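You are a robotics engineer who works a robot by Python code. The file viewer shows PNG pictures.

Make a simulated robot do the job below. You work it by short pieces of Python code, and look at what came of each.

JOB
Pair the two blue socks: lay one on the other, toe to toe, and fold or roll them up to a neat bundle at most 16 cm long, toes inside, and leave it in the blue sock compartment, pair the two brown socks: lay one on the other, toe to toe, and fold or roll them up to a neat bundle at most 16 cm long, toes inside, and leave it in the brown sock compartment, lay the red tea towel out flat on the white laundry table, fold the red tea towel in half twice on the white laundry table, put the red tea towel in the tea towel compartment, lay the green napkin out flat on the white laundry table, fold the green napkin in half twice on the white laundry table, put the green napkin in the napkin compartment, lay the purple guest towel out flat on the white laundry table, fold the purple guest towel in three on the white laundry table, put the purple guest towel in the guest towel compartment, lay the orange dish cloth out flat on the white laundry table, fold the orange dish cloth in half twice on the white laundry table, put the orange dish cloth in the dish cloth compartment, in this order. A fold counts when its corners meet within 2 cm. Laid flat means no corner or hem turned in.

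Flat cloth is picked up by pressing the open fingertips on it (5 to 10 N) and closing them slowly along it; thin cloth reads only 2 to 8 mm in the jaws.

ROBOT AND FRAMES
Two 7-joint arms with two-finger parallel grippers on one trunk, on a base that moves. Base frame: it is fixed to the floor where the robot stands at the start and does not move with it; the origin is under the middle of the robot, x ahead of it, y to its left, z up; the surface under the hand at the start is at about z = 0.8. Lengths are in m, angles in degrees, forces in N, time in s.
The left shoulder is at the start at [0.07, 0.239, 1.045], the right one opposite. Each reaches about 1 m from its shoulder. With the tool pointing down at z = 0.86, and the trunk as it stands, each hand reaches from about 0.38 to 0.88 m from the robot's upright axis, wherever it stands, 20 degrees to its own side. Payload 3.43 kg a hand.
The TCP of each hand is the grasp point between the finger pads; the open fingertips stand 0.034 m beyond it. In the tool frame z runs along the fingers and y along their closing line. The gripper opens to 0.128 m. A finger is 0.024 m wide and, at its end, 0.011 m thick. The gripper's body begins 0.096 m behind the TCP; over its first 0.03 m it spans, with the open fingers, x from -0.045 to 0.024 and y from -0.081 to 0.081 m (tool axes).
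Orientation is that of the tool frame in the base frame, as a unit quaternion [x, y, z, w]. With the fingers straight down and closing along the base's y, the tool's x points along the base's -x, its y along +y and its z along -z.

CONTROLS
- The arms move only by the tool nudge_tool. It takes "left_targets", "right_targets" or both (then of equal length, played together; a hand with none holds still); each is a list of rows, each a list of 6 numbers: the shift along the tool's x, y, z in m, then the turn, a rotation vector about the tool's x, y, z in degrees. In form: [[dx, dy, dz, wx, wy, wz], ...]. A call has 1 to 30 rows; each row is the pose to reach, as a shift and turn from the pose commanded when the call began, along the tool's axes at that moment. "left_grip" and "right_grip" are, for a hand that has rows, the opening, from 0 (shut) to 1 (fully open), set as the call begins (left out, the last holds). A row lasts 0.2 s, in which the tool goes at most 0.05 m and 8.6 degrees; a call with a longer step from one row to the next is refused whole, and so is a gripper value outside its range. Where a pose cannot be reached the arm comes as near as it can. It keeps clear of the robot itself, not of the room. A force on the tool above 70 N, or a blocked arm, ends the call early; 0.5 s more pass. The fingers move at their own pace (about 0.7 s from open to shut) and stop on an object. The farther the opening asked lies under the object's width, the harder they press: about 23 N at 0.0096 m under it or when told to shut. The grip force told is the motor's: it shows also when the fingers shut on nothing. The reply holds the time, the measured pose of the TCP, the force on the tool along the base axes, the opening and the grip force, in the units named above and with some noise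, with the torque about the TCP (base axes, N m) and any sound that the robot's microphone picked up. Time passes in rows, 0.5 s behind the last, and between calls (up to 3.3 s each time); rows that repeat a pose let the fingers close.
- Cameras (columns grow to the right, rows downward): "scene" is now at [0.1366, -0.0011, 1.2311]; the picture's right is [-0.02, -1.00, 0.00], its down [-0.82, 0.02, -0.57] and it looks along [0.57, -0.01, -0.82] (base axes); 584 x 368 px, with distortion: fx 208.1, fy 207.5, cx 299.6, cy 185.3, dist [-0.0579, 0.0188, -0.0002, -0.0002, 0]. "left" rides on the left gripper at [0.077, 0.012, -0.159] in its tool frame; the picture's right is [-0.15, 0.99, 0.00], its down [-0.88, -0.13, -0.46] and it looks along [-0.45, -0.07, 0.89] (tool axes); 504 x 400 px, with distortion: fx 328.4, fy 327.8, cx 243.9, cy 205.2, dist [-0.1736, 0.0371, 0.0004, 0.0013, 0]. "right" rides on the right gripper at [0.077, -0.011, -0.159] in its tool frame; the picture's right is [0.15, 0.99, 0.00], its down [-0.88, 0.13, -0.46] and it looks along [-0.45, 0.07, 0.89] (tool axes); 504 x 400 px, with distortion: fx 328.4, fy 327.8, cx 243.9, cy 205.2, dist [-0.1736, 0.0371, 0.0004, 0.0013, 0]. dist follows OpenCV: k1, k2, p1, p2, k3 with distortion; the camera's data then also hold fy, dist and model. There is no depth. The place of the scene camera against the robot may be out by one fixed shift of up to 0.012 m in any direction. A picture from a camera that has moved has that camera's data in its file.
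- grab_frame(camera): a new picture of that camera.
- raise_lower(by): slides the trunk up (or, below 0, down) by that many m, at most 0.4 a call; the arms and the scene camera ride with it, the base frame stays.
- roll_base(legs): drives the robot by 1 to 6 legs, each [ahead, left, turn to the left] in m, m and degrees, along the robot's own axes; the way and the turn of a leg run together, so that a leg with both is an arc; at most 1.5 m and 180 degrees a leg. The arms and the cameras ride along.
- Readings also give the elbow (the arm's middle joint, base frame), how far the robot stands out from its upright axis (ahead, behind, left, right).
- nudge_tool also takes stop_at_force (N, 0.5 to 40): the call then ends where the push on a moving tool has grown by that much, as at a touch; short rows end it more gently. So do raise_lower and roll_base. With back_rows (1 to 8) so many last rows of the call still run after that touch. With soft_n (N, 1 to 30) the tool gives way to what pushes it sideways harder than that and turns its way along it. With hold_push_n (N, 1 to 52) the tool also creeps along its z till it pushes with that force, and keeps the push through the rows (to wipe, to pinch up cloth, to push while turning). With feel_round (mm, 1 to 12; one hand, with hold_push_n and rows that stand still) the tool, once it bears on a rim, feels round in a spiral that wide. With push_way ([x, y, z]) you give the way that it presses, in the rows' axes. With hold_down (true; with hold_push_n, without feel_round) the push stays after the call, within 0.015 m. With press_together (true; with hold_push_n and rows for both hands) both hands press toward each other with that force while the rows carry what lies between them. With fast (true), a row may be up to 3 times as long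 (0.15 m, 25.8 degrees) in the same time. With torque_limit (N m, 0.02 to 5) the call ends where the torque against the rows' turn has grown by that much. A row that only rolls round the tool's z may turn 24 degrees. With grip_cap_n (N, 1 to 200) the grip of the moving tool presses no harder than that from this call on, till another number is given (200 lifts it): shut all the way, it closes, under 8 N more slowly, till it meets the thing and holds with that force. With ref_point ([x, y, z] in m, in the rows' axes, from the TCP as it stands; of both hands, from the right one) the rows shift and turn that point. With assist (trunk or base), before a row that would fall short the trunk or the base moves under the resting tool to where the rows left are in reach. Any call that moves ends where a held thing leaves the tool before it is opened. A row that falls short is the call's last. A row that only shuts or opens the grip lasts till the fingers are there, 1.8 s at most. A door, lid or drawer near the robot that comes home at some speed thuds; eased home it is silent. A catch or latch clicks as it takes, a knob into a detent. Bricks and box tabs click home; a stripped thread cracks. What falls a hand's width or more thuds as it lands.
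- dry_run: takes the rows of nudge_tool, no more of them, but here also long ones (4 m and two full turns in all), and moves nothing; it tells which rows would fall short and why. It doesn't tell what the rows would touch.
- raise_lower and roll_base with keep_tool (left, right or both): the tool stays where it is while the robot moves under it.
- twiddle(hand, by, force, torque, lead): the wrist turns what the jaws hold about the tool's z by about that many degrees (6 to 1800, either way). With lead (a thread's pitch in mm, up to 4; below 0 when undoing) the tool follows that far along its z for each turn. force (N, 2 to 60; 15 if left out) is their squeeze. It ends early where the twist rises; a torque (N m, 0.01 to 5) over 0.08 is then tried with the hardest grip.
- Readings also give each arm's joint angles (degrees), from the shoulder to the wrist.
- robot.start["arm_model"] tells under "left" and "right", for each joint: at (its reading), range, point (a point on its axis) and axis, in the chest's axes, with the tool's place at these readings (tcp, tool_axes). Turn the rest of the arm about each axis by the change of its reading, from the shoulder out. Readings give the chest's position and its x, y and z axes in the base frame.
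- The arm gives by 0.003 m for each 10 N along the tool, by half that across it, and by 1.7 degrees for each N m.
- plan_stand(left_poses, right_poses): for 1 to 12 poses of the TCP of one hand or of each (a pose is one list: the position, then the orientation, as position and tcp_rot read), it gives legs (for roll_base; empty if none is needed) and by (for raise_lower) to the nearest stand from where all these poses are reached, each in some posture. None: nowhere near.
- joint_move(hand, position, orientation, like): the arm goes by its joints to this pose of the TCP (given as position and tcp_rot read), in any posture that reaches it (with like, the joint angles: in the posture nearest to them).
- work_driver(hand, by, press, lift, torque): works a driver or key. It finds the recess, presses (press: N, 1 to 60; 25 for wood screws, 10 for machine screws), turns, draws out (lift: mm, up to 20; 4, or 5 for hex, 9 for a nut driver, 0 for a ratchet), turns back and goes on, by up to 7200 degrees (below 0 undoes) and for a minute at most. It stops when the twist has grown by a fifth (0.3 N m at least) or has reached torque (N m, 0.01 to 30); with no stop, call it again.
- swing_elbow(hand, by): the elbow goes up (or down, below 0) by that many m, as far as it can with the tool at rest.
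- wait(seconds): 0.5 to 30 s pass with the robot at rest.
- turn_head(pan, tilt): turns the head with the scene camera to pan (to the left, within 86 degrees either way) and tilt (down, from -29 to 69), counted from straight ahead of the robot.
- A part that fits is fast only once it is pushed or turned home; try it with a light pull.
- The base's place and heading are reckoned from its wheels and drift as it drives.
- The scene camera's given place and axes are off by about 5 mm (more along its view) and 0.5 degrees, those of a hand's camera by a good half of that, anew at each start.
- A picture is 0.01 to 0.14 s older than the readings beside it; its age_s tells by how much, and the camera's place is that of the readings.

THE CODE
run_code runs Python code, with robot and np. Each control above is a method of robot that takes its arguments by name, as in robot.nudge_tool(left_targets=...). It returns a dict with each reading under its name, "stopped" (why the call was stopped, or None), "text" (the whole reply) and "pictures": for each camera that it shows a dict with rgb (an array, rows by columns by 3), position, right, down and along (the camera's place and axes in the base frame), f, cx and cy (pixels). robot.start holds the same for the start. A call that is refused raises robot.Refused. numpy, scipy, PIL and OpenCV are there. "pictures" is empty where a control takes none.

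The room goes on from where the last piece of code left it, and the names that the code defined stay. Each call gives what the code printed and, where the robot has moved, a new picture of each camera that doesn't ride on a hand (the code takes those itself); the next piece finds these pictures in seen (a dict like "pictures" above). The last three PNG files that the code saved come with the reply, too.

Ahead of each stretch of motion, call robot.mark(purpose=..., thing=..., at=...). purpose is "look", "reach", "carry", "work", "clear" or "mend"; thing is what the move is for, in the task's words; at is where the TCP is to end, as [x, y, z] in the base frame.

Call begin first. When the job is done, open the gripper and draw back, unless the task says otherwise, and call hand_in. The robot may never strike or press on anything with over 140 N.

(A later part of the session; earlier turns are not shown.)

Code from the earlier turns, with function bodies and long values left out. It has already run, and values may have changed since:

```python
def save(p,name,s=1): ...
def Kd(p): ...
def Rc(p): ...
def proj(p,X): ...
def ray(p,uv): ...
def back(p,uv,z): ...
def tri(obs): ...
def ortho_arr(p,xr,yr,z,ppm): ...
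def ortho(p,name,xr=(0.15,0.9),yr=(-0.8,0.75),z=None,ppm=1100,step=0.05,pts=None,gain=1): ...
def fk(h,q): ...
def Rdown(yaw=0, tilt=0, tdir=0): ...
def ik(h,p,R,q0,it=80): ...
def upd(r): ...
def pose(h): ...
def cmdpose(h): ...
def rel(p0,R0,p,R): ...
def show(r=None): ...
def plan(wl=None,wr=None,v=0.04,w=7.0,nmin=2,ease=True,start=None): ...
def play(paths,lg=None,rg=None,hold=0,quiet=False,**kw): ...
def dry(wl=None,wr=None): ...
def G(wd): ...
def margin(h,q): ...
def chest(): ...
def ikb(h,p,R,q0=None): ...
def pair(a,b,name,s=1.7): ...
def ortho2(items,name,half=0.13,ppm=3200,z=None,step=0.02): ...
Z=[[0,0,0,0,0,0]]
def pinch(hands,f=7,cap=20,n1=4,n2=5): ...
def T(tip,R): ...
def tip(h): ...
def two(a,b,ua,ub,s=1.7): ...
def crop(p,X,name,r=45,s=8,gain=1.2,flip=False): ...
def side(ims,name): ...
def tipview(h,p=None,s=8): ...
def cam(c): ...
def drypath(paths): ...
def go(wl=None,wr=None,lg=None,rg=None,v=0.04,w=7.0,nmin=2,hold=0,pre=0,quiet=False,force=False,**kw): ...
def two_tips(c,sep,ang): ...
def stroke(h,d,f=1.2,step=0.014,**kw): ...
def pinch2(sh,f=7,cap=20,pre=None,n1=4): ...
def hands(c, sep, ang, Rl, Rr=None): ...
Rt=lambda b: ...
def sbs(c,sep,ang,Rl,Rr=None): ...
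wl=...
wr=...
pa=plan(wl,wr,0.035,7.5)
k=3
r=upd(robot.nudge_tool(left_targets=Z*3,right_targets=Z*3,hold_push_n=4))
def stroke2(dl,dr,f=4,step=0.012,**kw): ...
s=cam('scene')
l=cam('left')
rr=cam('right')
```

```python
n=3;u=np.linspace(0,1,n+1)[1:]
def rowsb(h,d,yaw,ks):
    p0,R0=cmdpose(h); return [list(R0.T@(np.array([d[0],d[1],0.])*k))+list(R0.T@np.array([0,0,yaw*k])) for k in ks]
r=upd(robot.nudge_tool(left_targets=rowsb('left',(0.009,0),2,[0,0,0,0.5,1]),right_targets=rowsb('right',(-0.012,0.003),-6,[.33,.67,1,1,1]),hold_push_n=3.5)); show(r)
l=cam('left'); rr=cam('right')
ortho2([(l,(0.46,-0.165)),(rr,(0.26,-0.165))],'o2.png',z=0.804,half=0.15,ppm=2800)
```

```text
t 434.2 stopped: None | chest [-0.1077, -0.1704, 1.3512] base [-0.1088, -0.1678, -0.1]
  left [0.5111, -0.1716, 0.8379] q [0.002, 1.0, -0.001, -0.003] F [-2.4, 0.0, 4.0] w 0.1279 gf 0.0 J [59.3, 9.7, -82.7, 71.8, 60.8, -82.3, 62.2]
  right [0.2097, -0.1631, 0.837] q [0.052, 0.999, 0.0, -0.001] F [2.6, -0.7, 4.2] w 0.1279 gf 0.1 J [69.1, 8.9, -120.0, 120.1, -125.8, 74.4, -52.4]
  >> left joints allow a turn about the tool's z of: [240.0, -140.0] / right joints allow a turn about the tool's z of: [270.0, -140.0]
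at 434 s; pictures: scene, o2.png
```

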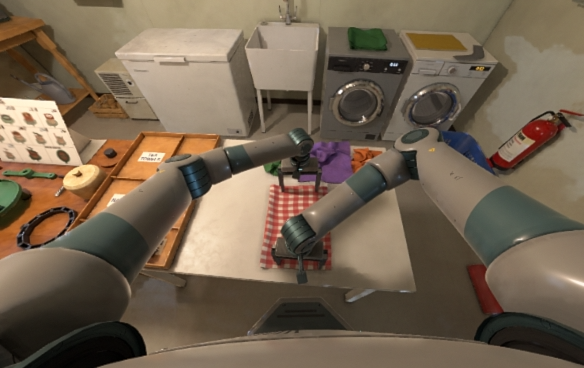

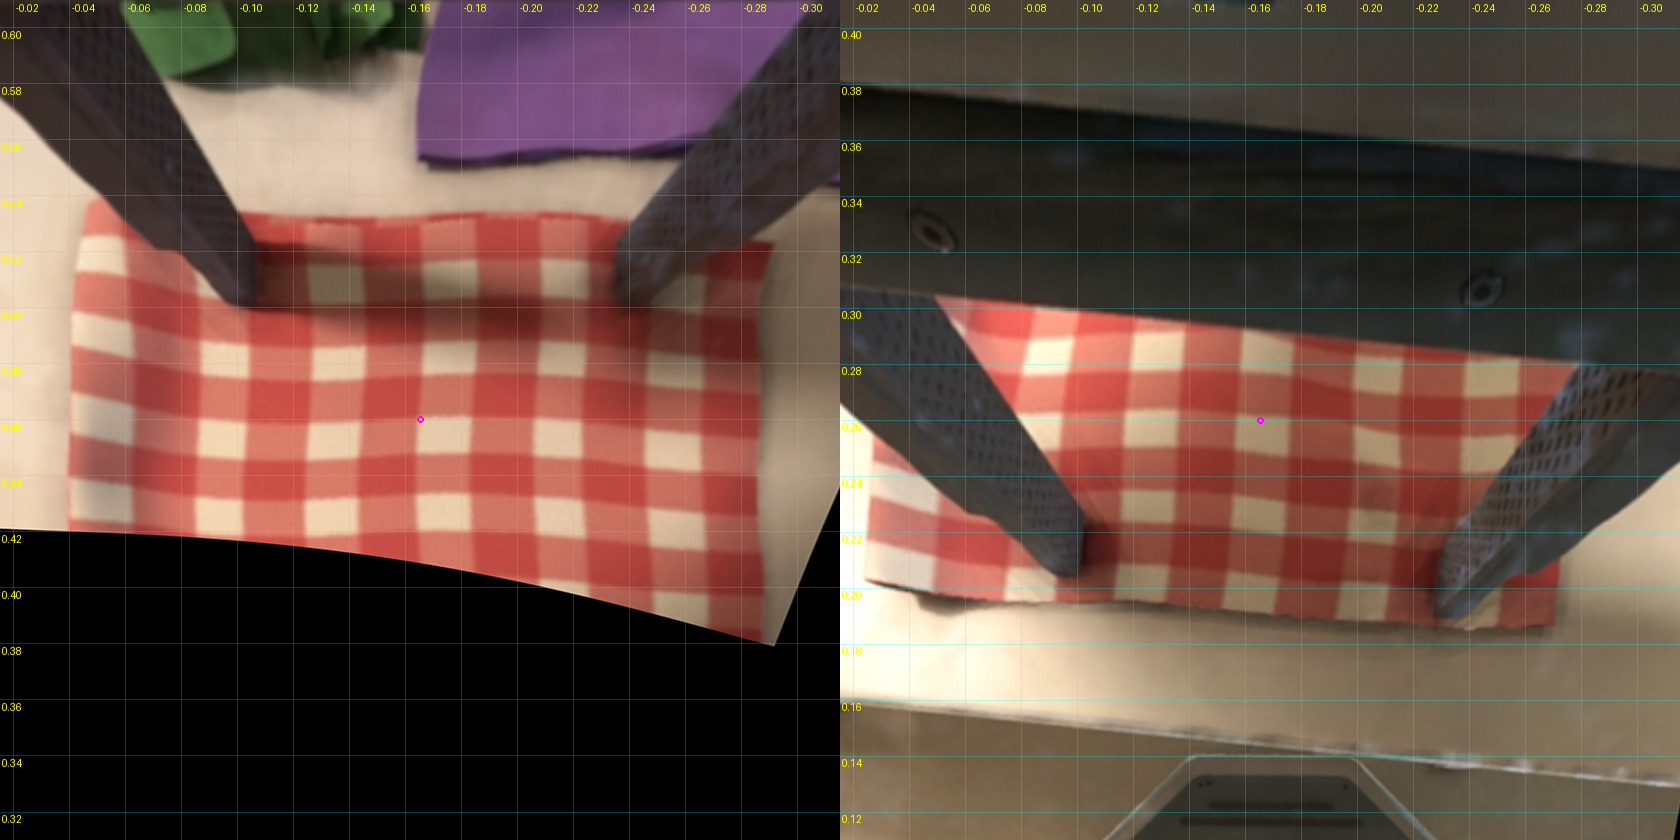

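```python
robot.mark(purpose='reach',thing='red tea towel',at=[0.357,-0.242,0.88])
pl,Rl=cmdpose('left'); pr,Rr=cmdpose('right')
wl=[(pl+[-0.002,0.002,0.028],Rl),T([0.465,-0.105,0.865],Rdown(-45)),T([0.385,-0.066,0.86],Rdown(-88)),T([0.369,-0.063,0.85],Rdown(-93))]
wr=[(pr+[0.002,-0.002,0.028],Rr),T([0.26,-0.22,0.865],Rdown(-48)),T([0.34,-0.243,0.86],Rdown(-88)),T([0.357,-0.242,0.85],Rdown(-93))]
go(wl,wr,v=0.035,w=7.5)
s=cam('scene'); l=cam('left'); rr=cam('right')
ortho(s,'o.png',(0.15,0.62),(-0.40,0.1),0.803,2000,0.05)
ortho2([(l,(0.369,-0.063)),(rr,(0.357,-0.242))],'o2.png',z=0.805,half=0.19,ppm=2300)
```

```text
t 437.7 stopped: None | chest [-0.1067, -0.1685, 1.3519] base [-0.1088, -0.1678, -0.1]
  left [0.3684, -0.0628, 0.8832] q [0.725, 0.689, 0.004, 0.002] F [0.2, -0.1, -0.9] w 0.1279 gf 0.1 J [65.4, 31.0, -97.0, 112.9, 61.8, -80.9, -7.2]
  right [0.3562, -0.2415, 0.8846] q [0.726, 0.688, -0.002, -0.001] F [-1.1, 0.8, 0.7] w 0.128 gf 0.1 J [67.2, 26.3, -99.4, 112.1, -116.6, 80.5, 2.6]
  >> left joints allow a turn about the tool's z of: [180.0, -210.0] / right joints allow a turn about the tool's z of: [190.0, -190.0]
at 438 s; pictures: scene, o.png, o2.png
```

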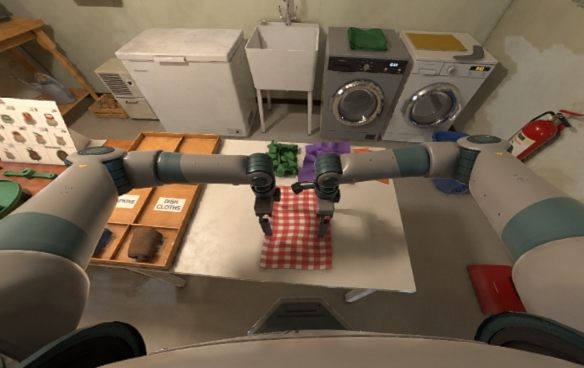

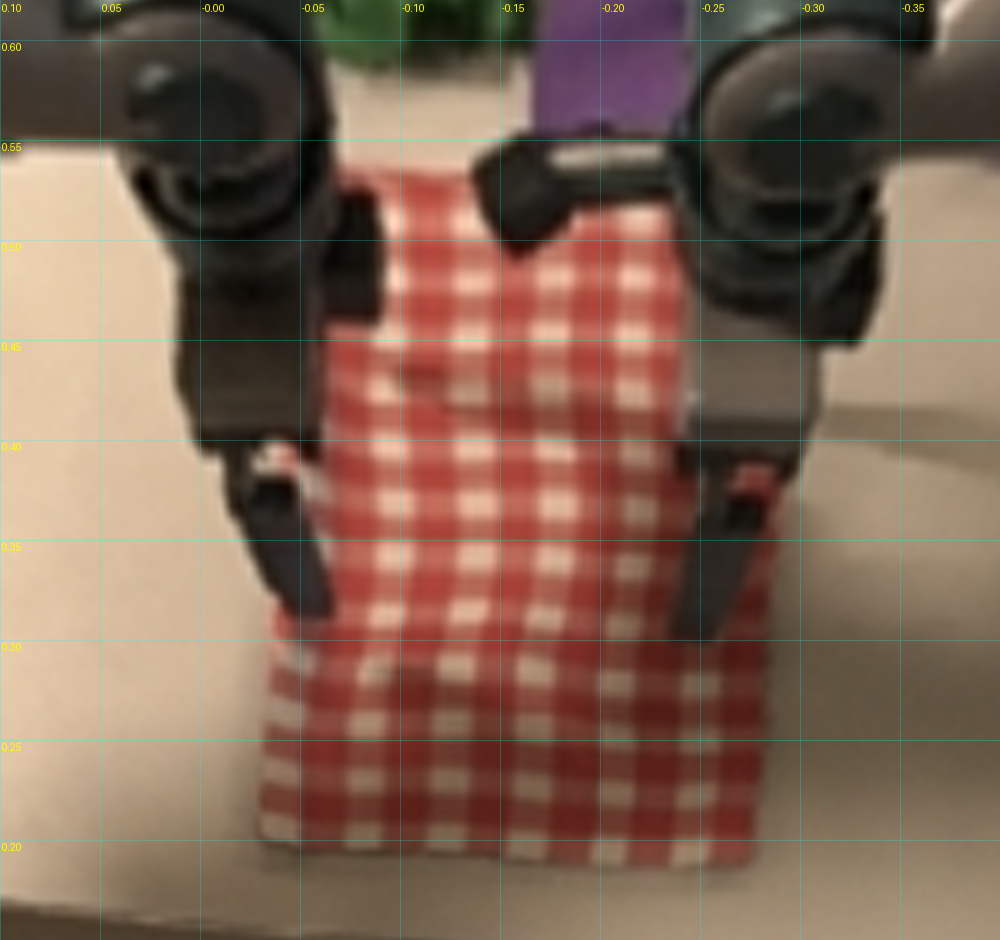

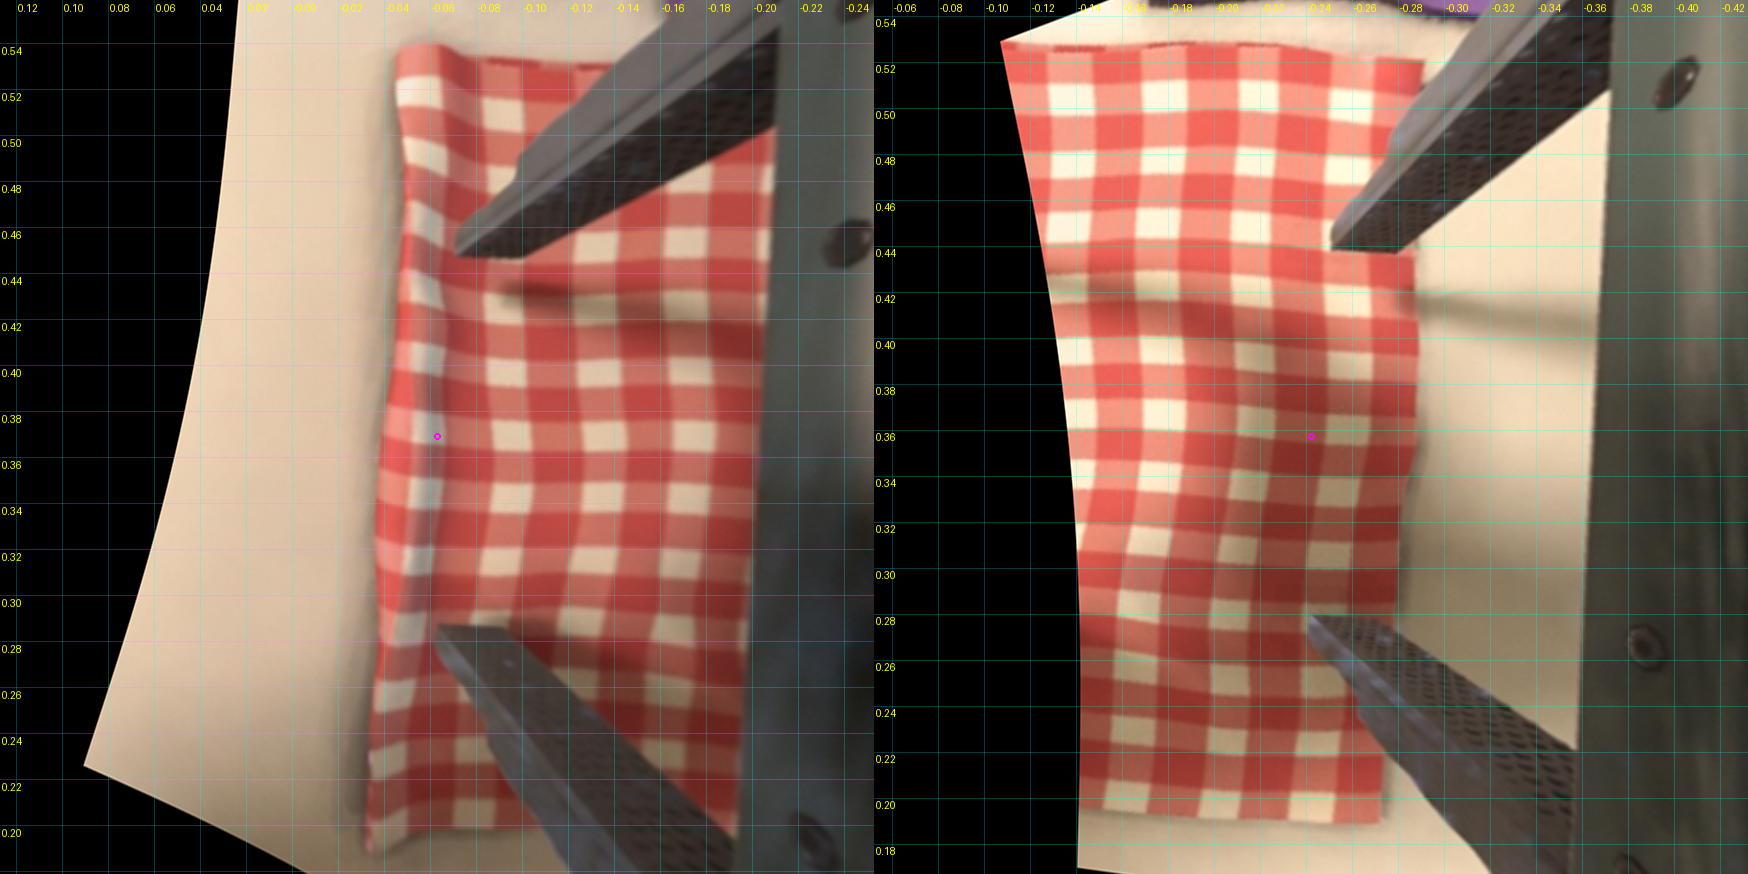

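```python
go([T([0.3645,-0.063,0.83],Rdown(-93)),T([0.3645,-0.063,0.806],Rdown(-93))],[T([0.3555,-0.242,0.83],Rdown(-93)),T([0.3555,-0.242,0.806],Rdown(-93))],lg=G(0.08),rg=G(0.08),v=0.02,quiet=True)
robot.mark(purpose='work',thing='red tea towel',at=[0.3555,-0.242,0.836])
r=upd(robot.nudge_tool(left_targets=Z*4,right_targets=Z*4,hold_push_n=9)); show(r)
r=upd(robot.nudge_tool(left_targets=Z*3,right_targets=Z*3,left_grip=G(0.03),right_grip=G(0.03),hold_push_n=9,grip_cap_n=20)); show(r)
s=cam('scene'); l=cam('left'); rr=cam('right')
pair(l,rr,'lr.png')
ortho2([(l,(0.3645,-0.063)),(rr,(0.3555,-0.242))],'o2.png',z=0.805,half=0.19,ppm=2300)
```

```text
t 440.4 stopped: None | chest [-0.1099, -0.1685, 1.3524] base [-0.1088, -0.1678, -0.1]
  left [0.365, -0.0636, 0.8354] q [0.726, 0.688, -0.001, 0.0] F [-0.5, 1.7, 10.6] w 0.0794 gf 0.1 J [61.5, 30.1, -98.4, 108.0, 58.7, -77.3, -9.5]
  right [0.3565, -0.243, 0.8371] q [0.726, 0.688, 0.001, 0.0] F [0.8, -1.2, 11.6] w 0.0798 gf 0.3 J [63.2, 25.5, -101.2, 107.2, -120.9, 76.9, 0.7]
  >> left joints allow a turn about the tool's z of: [180.0, -220.0] / right joints allow a turn about the tool's z of: [210.0, -190.0]
t 443.1 stopped: None | chest [-0.1078, -0.1688, 1.3512] base [-0.1088, -0.1678, -0.1]
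  left [0.3651, -0.0632, 0.836] q [0.725, 0.689, -0.001, 0.002] F [0.0, -0.3, 8.1] w 0.0308 gf 1.2 J [61.5, 30.2, -98.3, 108.1, 58.5, -77.2, -9.4]
  right [0.3563, -0.2428, 0.8372] q [0.725, 0.688, 0.001, 0.002] F [-0.6, 1.6, 8.4] w 0.03 gf 1.0 J [63.2, 25.4, -101.2, 107.4, -121.1, 77.1, 0.9]
  >> left joints allow a turn about the tool's z of: [180.0, -220.0] / right joints allow a turn about the tool's z of: [210.0, -190.0]
at 443 s; pictures: scene, lr.png, o2.png
```

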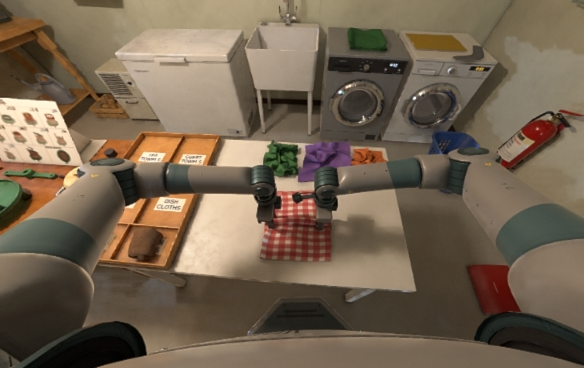

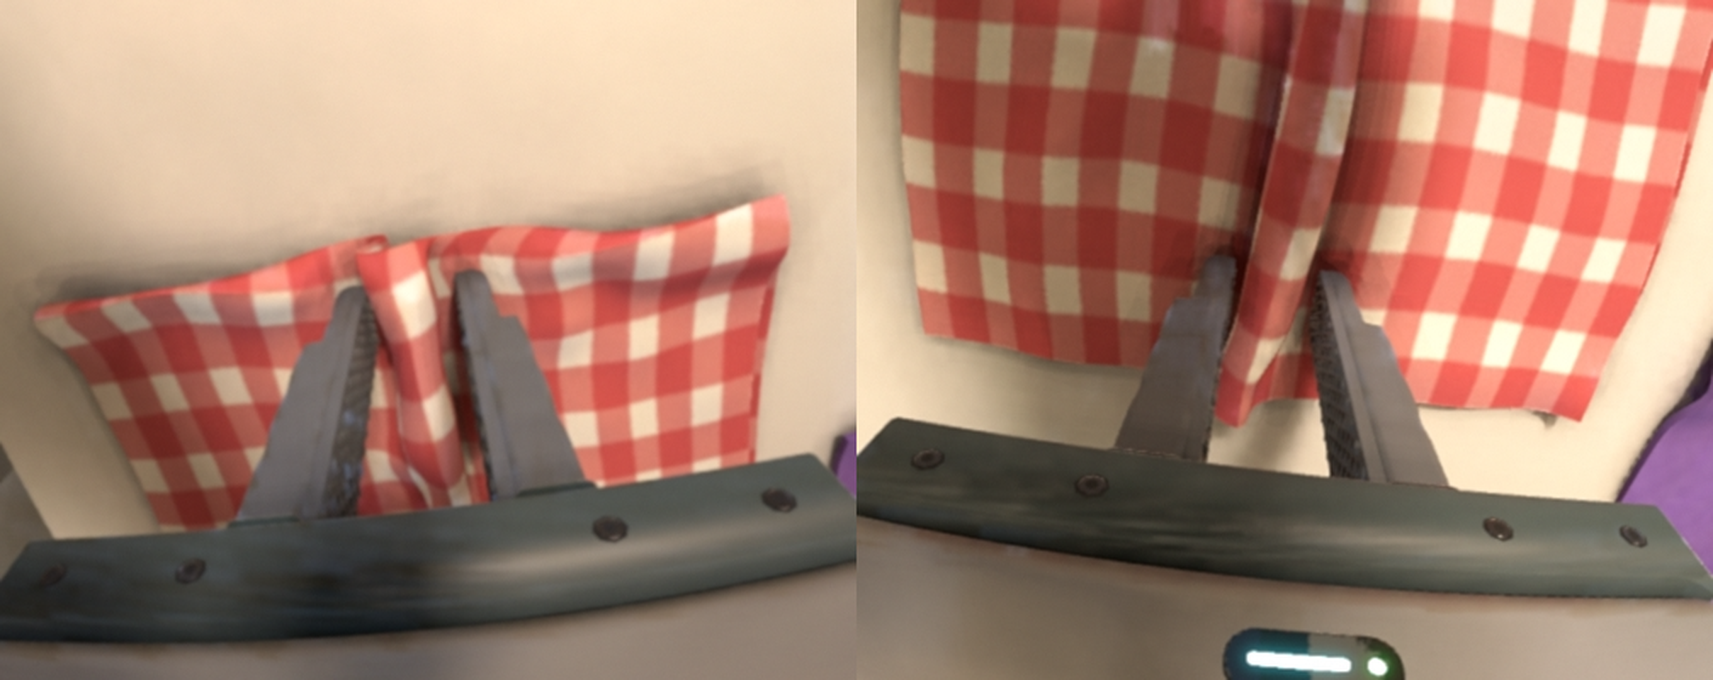

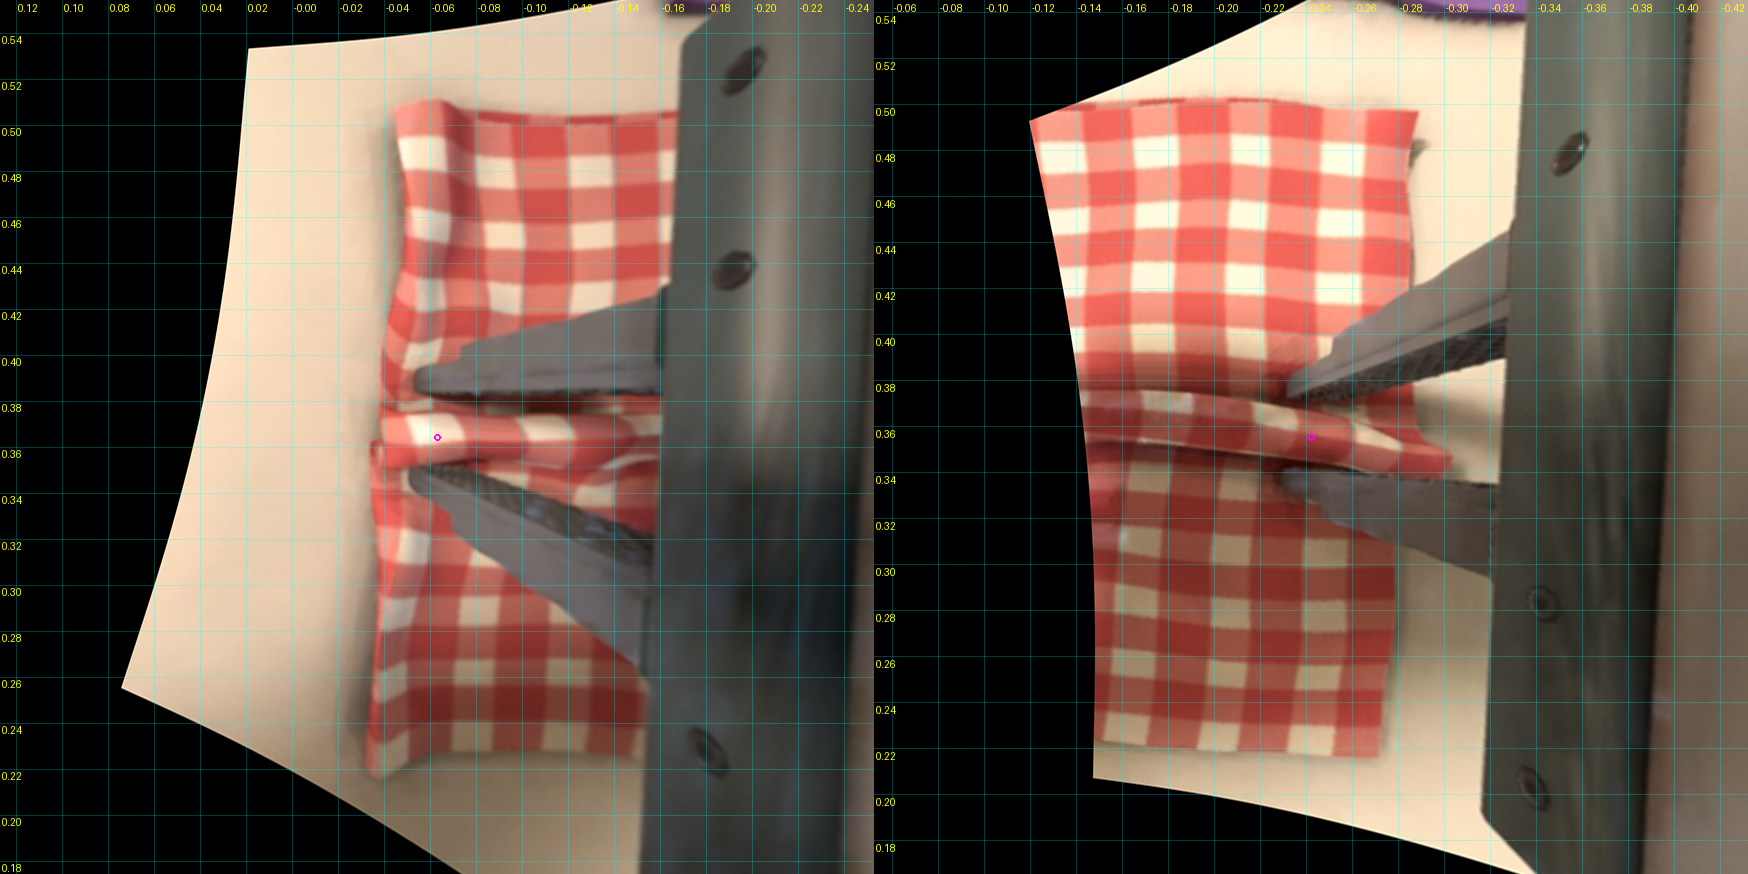

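```python
r=upd(robot.nudge_tool(left_targets=Z*3,right_targets=Z*3,left_grip=0,right_grip=0,hold_push_n=8,grip_cap_n=20)); show(r)
l0=cam('left'); r0=cam('right')
robot.mark(purpose='work',thing='red tea towel',at=[0.40,-0.243,1.0])
a,b=sbs([0.362,-0.1527,0.87],0.180,-2.9,Rdown(-93))
go([a],[b],v=0.02)
s=cam('scene'); l=cam('left'); rr=cam('right')
pair(l0,r0,'lr0.png');pair(l,rr,'lr.png'); crop(s,[0.35,-0.17,0.83],'c.png',60,7)
```

```text
t 444.4 stopped: None | chest [-0.1078, -0.1688, 1.3512] base [-0.1089, -0.1678, -0.1]
  left [0.3645, -0.0631, 0.8358] q [0.725, 0.689, -0.003, 0.003] F [-0.7, -0.1, 8.2] w 0.0137 gf 15.7 J [61.4, 30.3, -98.2, 108.3, 58.6, -77.1, -9.5]
  right [0.3564, -0.2428, 0.8373] q [0.725, 0.688, 0.002, -0.001] F [-2.0, 0.8, 8.8] w 0.0143 gf 16.3 J [63.1, 25.7, -101.1, 107.5, -120.9, 76.7, 0.7]
  >> left joints allow a turn about the tool's z of: [180.0, -220.0] / right joints allow a turn about the tool's z of: [210.0, -190.0]
t 446.1 stopped: None | chest [-0.1076, -0.1686, 1.3524] base [-0.1088, -0.1678, -0.1]
  left [0.3668, -0.0634, 0.9049] q [0.727, 0.687, 0.001, -0.002] F [-0.6, -1.2, -0.4] w 0.0055 gf 21.7 J [66.5, 31.5, -95.1, 114.6, 64.2, -83.3, -7.2]
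  right [0.3561, -0.2431, 0.9022] q [0.725, 0.688, 0.002, 0.0] F [0.7, 1.8, 0.5] w 0.004 gf 23.4 J [67.9, 26.9, -97.9, 114.2, -115.8, 82.2, 3.2]
  >> left joints allow a turn about the tool's z of: [180.0, -200.0] / right joints allow a turn about the tool's z of: [190.0, -190.0]
at 446 s; pictures: scene, lr0.png, lr.png, c.png
```

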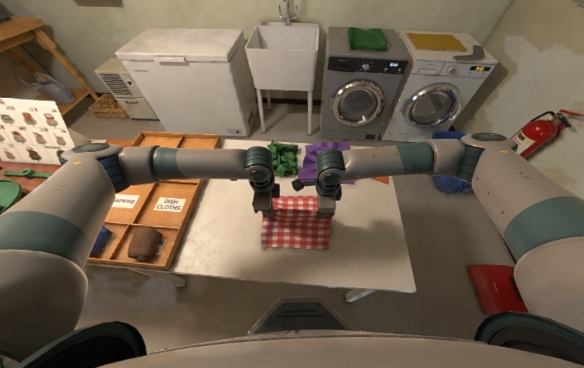

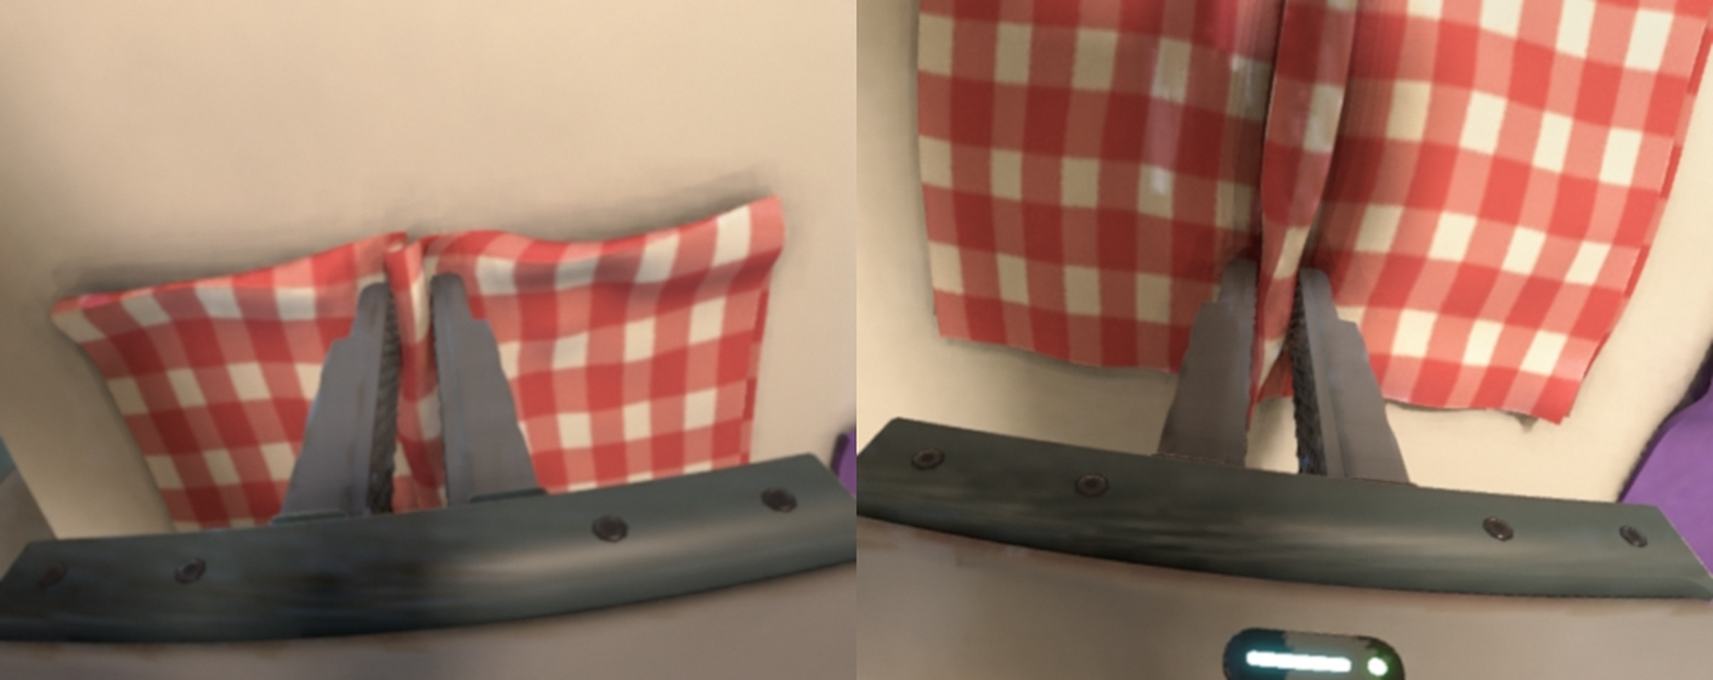

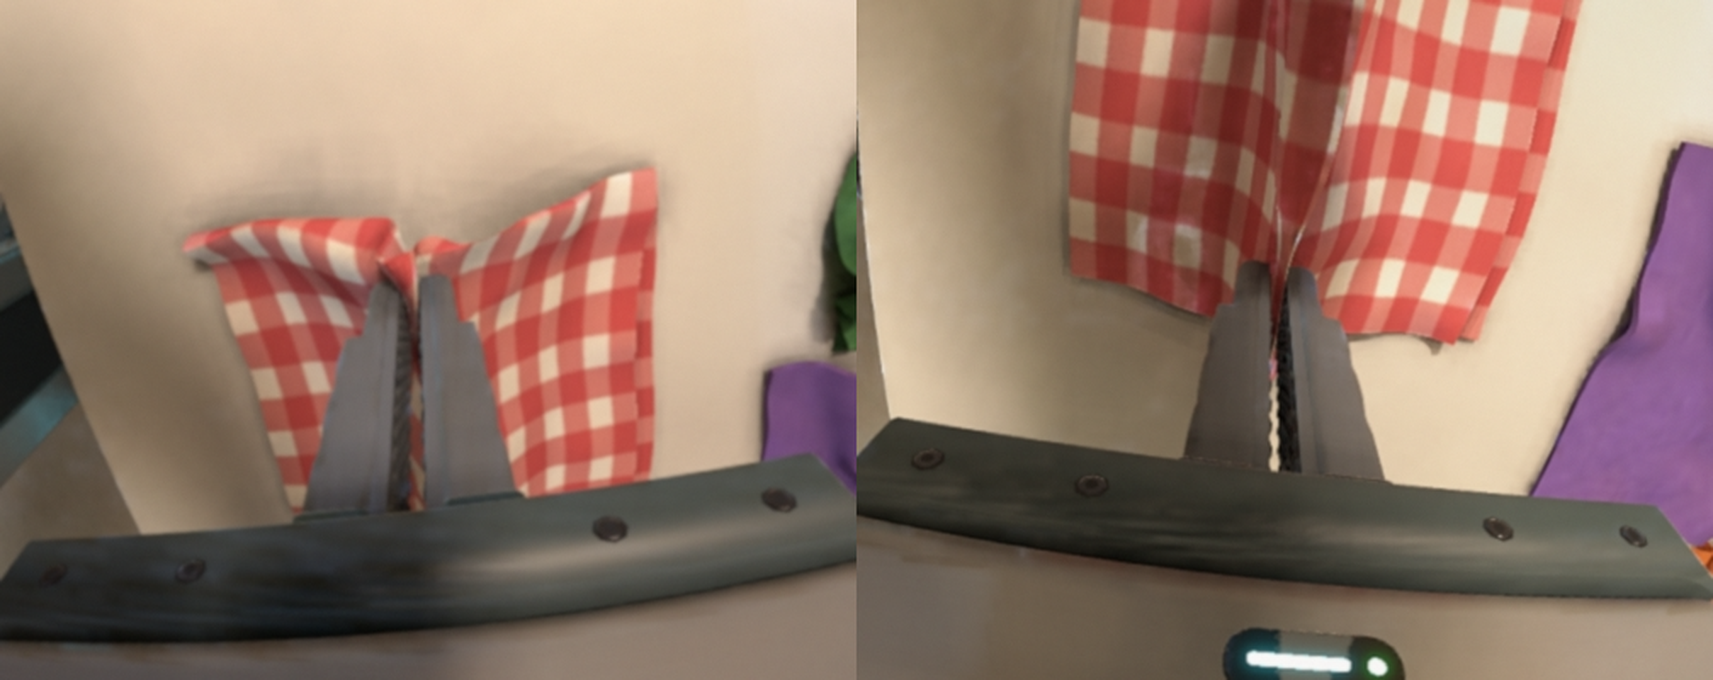

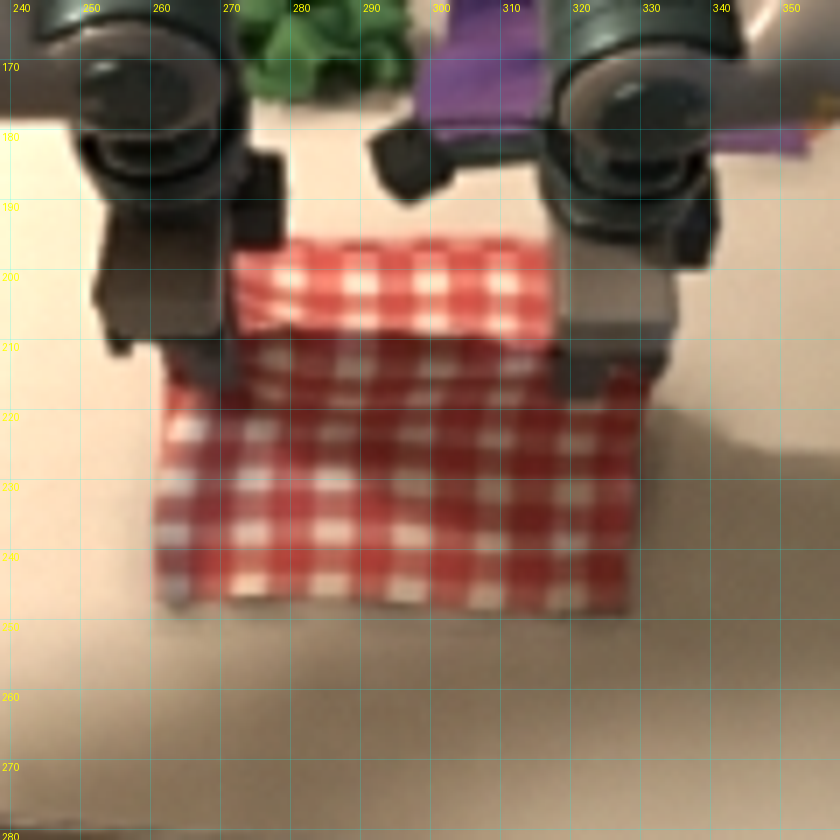

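```python
W=[sbs([0.37,-0.153,0.925],0.181,-2.9,Rdown(-93)),sbs([0.40,-0.154,0.965],0.182,-2.9,Rdown(-93)),sbs([0.455,-0.156,0.962],0.182,-2.9,Rdown(-93))]
go([w[0] for w in W],[w[1] for w in W],v=0.025)
s=cam('scene'); l=cam('left'); rr=cam('right')
pair(l,rr,'lr.png'); crop(s,[0.43,-0.17,0.86],'c.png',60,7)
```

```text
t 448.2 stopped: None | chest [-0.1052, -0.1687, 1.3526] base [-0.1088, -0.1678, -0.1]
  left [0.4607, -0.0635, 0.9945] q [0.723, 0.691, 0.0, -0.001] F [0.2, -4.3, -0.2] w 0.0055 gf 21.9 J [76.0, 29.4, -89.0, 104.1, 76.5, -87.3, -17.5]
  right [0.4511, -0.2447, 0.9955] q [0.726, 0.688, -0.002, 0.001] F [0.5, 2.0, 0.3] w 0.004 gf 22.8 J [77.9, 25.8, -91.9, 104.0, -102.6, 85.9, -8.3]
  >> left joints allow a turn about the tool's z of: [150.0, -200.0] / right joints allow a turn about the tool's z of: [190.0, -160.0]
at 449 s; pictures: scene, lr.png, c.png
```

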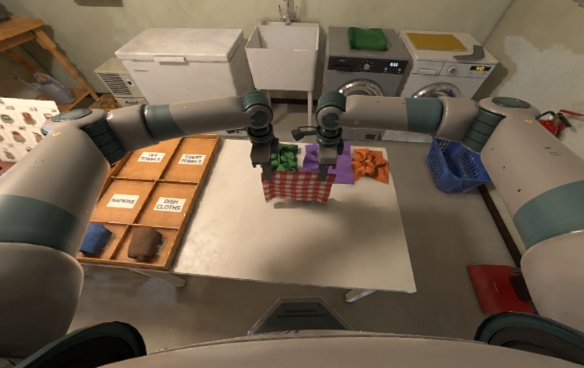

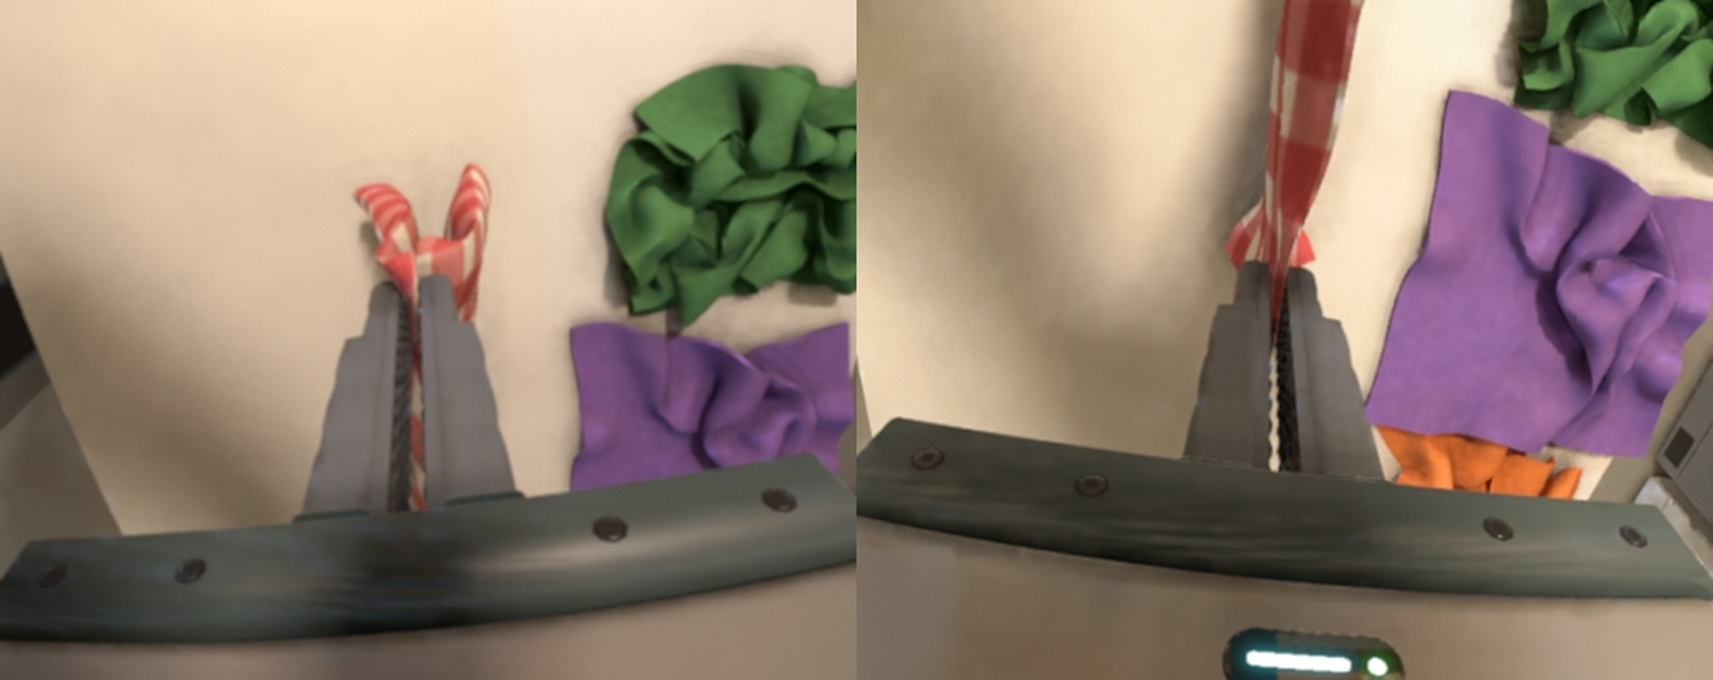

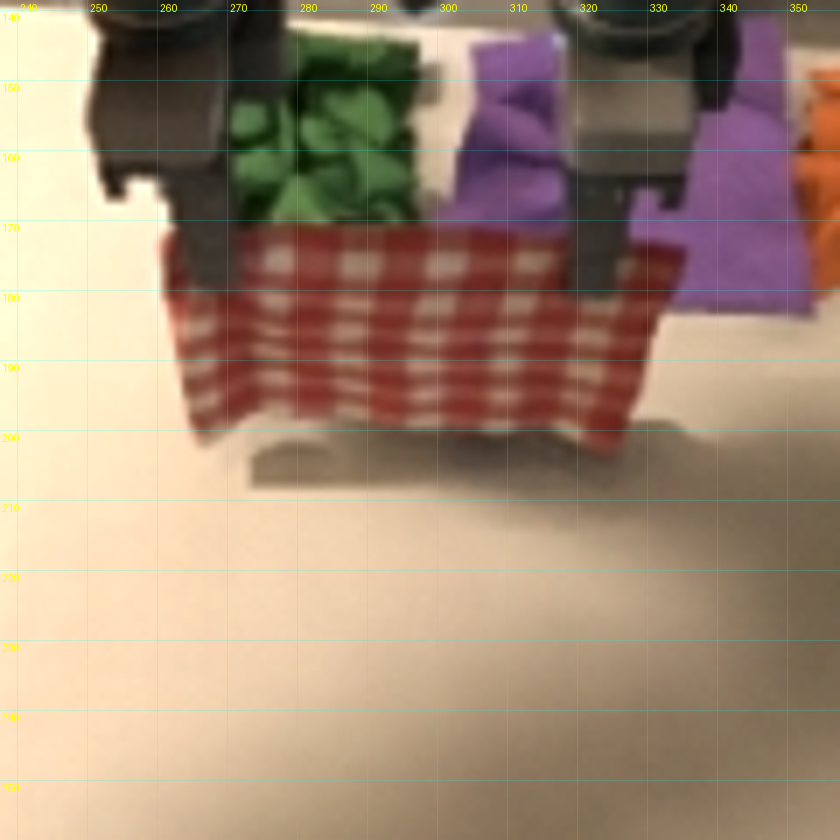

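```python
robot.mark(purpose='work',thing='red tea towel',at=[0.25,-0.24,0.85])
Rb=lambda b:Rdown(-93,b,-3)
W=[sbs([0.415,-0.154,0.937],0.18,-2.9,Rb(2)),sbs([0.365,-0.1515,0.905],0.18,-2.9,Rb(8)),sbs([0.315,-0.149,0.858],0.18,-2.9,Rb(17)),sbs([0.275,-0.147,0.822],0.18,-2.9,Rb(25))]
go([w[0] for w in W],[w[1] for w in W],v=0.022)
s=cam('scene'); l=cam('left'); rr=cam('right')
pair(l,rr,'lr.png')
ortho(s,'o.png',(0.15,0.55),(-0.35,0.05),0.806,2400,0.05)
ortho2([(l,(0.34,-0.1)),(rr,(0.34,-0.22))],'o2.png',z=0.806,half=0.13,ppm=3200)
```

```text
t 452.6 stopped: None | chest [-0.1072, -0.1687, 1.3516] base [-0.1088, -0.1678, -0.1]
  left [0.2632, -0.0595, 0.8522] q [0.708, 0.672, 0.148, 0.157] F [1.0, -0.8, -0.3] w 0.0035 gf 22.9 J [52.1, 31.9, -109.5, 133.8, 15.4, -94.2, 16.1]
  right [0.2553, -0.2371, 0.8545] q [0.708, 0.672, 0.149, 0.158] F [-0.4, 1.9, 0.0] w 0.004 gf 22.4 J [56.3, 21.3, -114.5, 130.9, -159.4, 99.6, 29.9]
  >> left joints allow a turn about the tool's z of: [220.0, -250.0] / right joints allow a turn about the tool's z of: [150.0, -240.0]
at 453 s; pictures: scene, lr.png, o.png, o2.png
```

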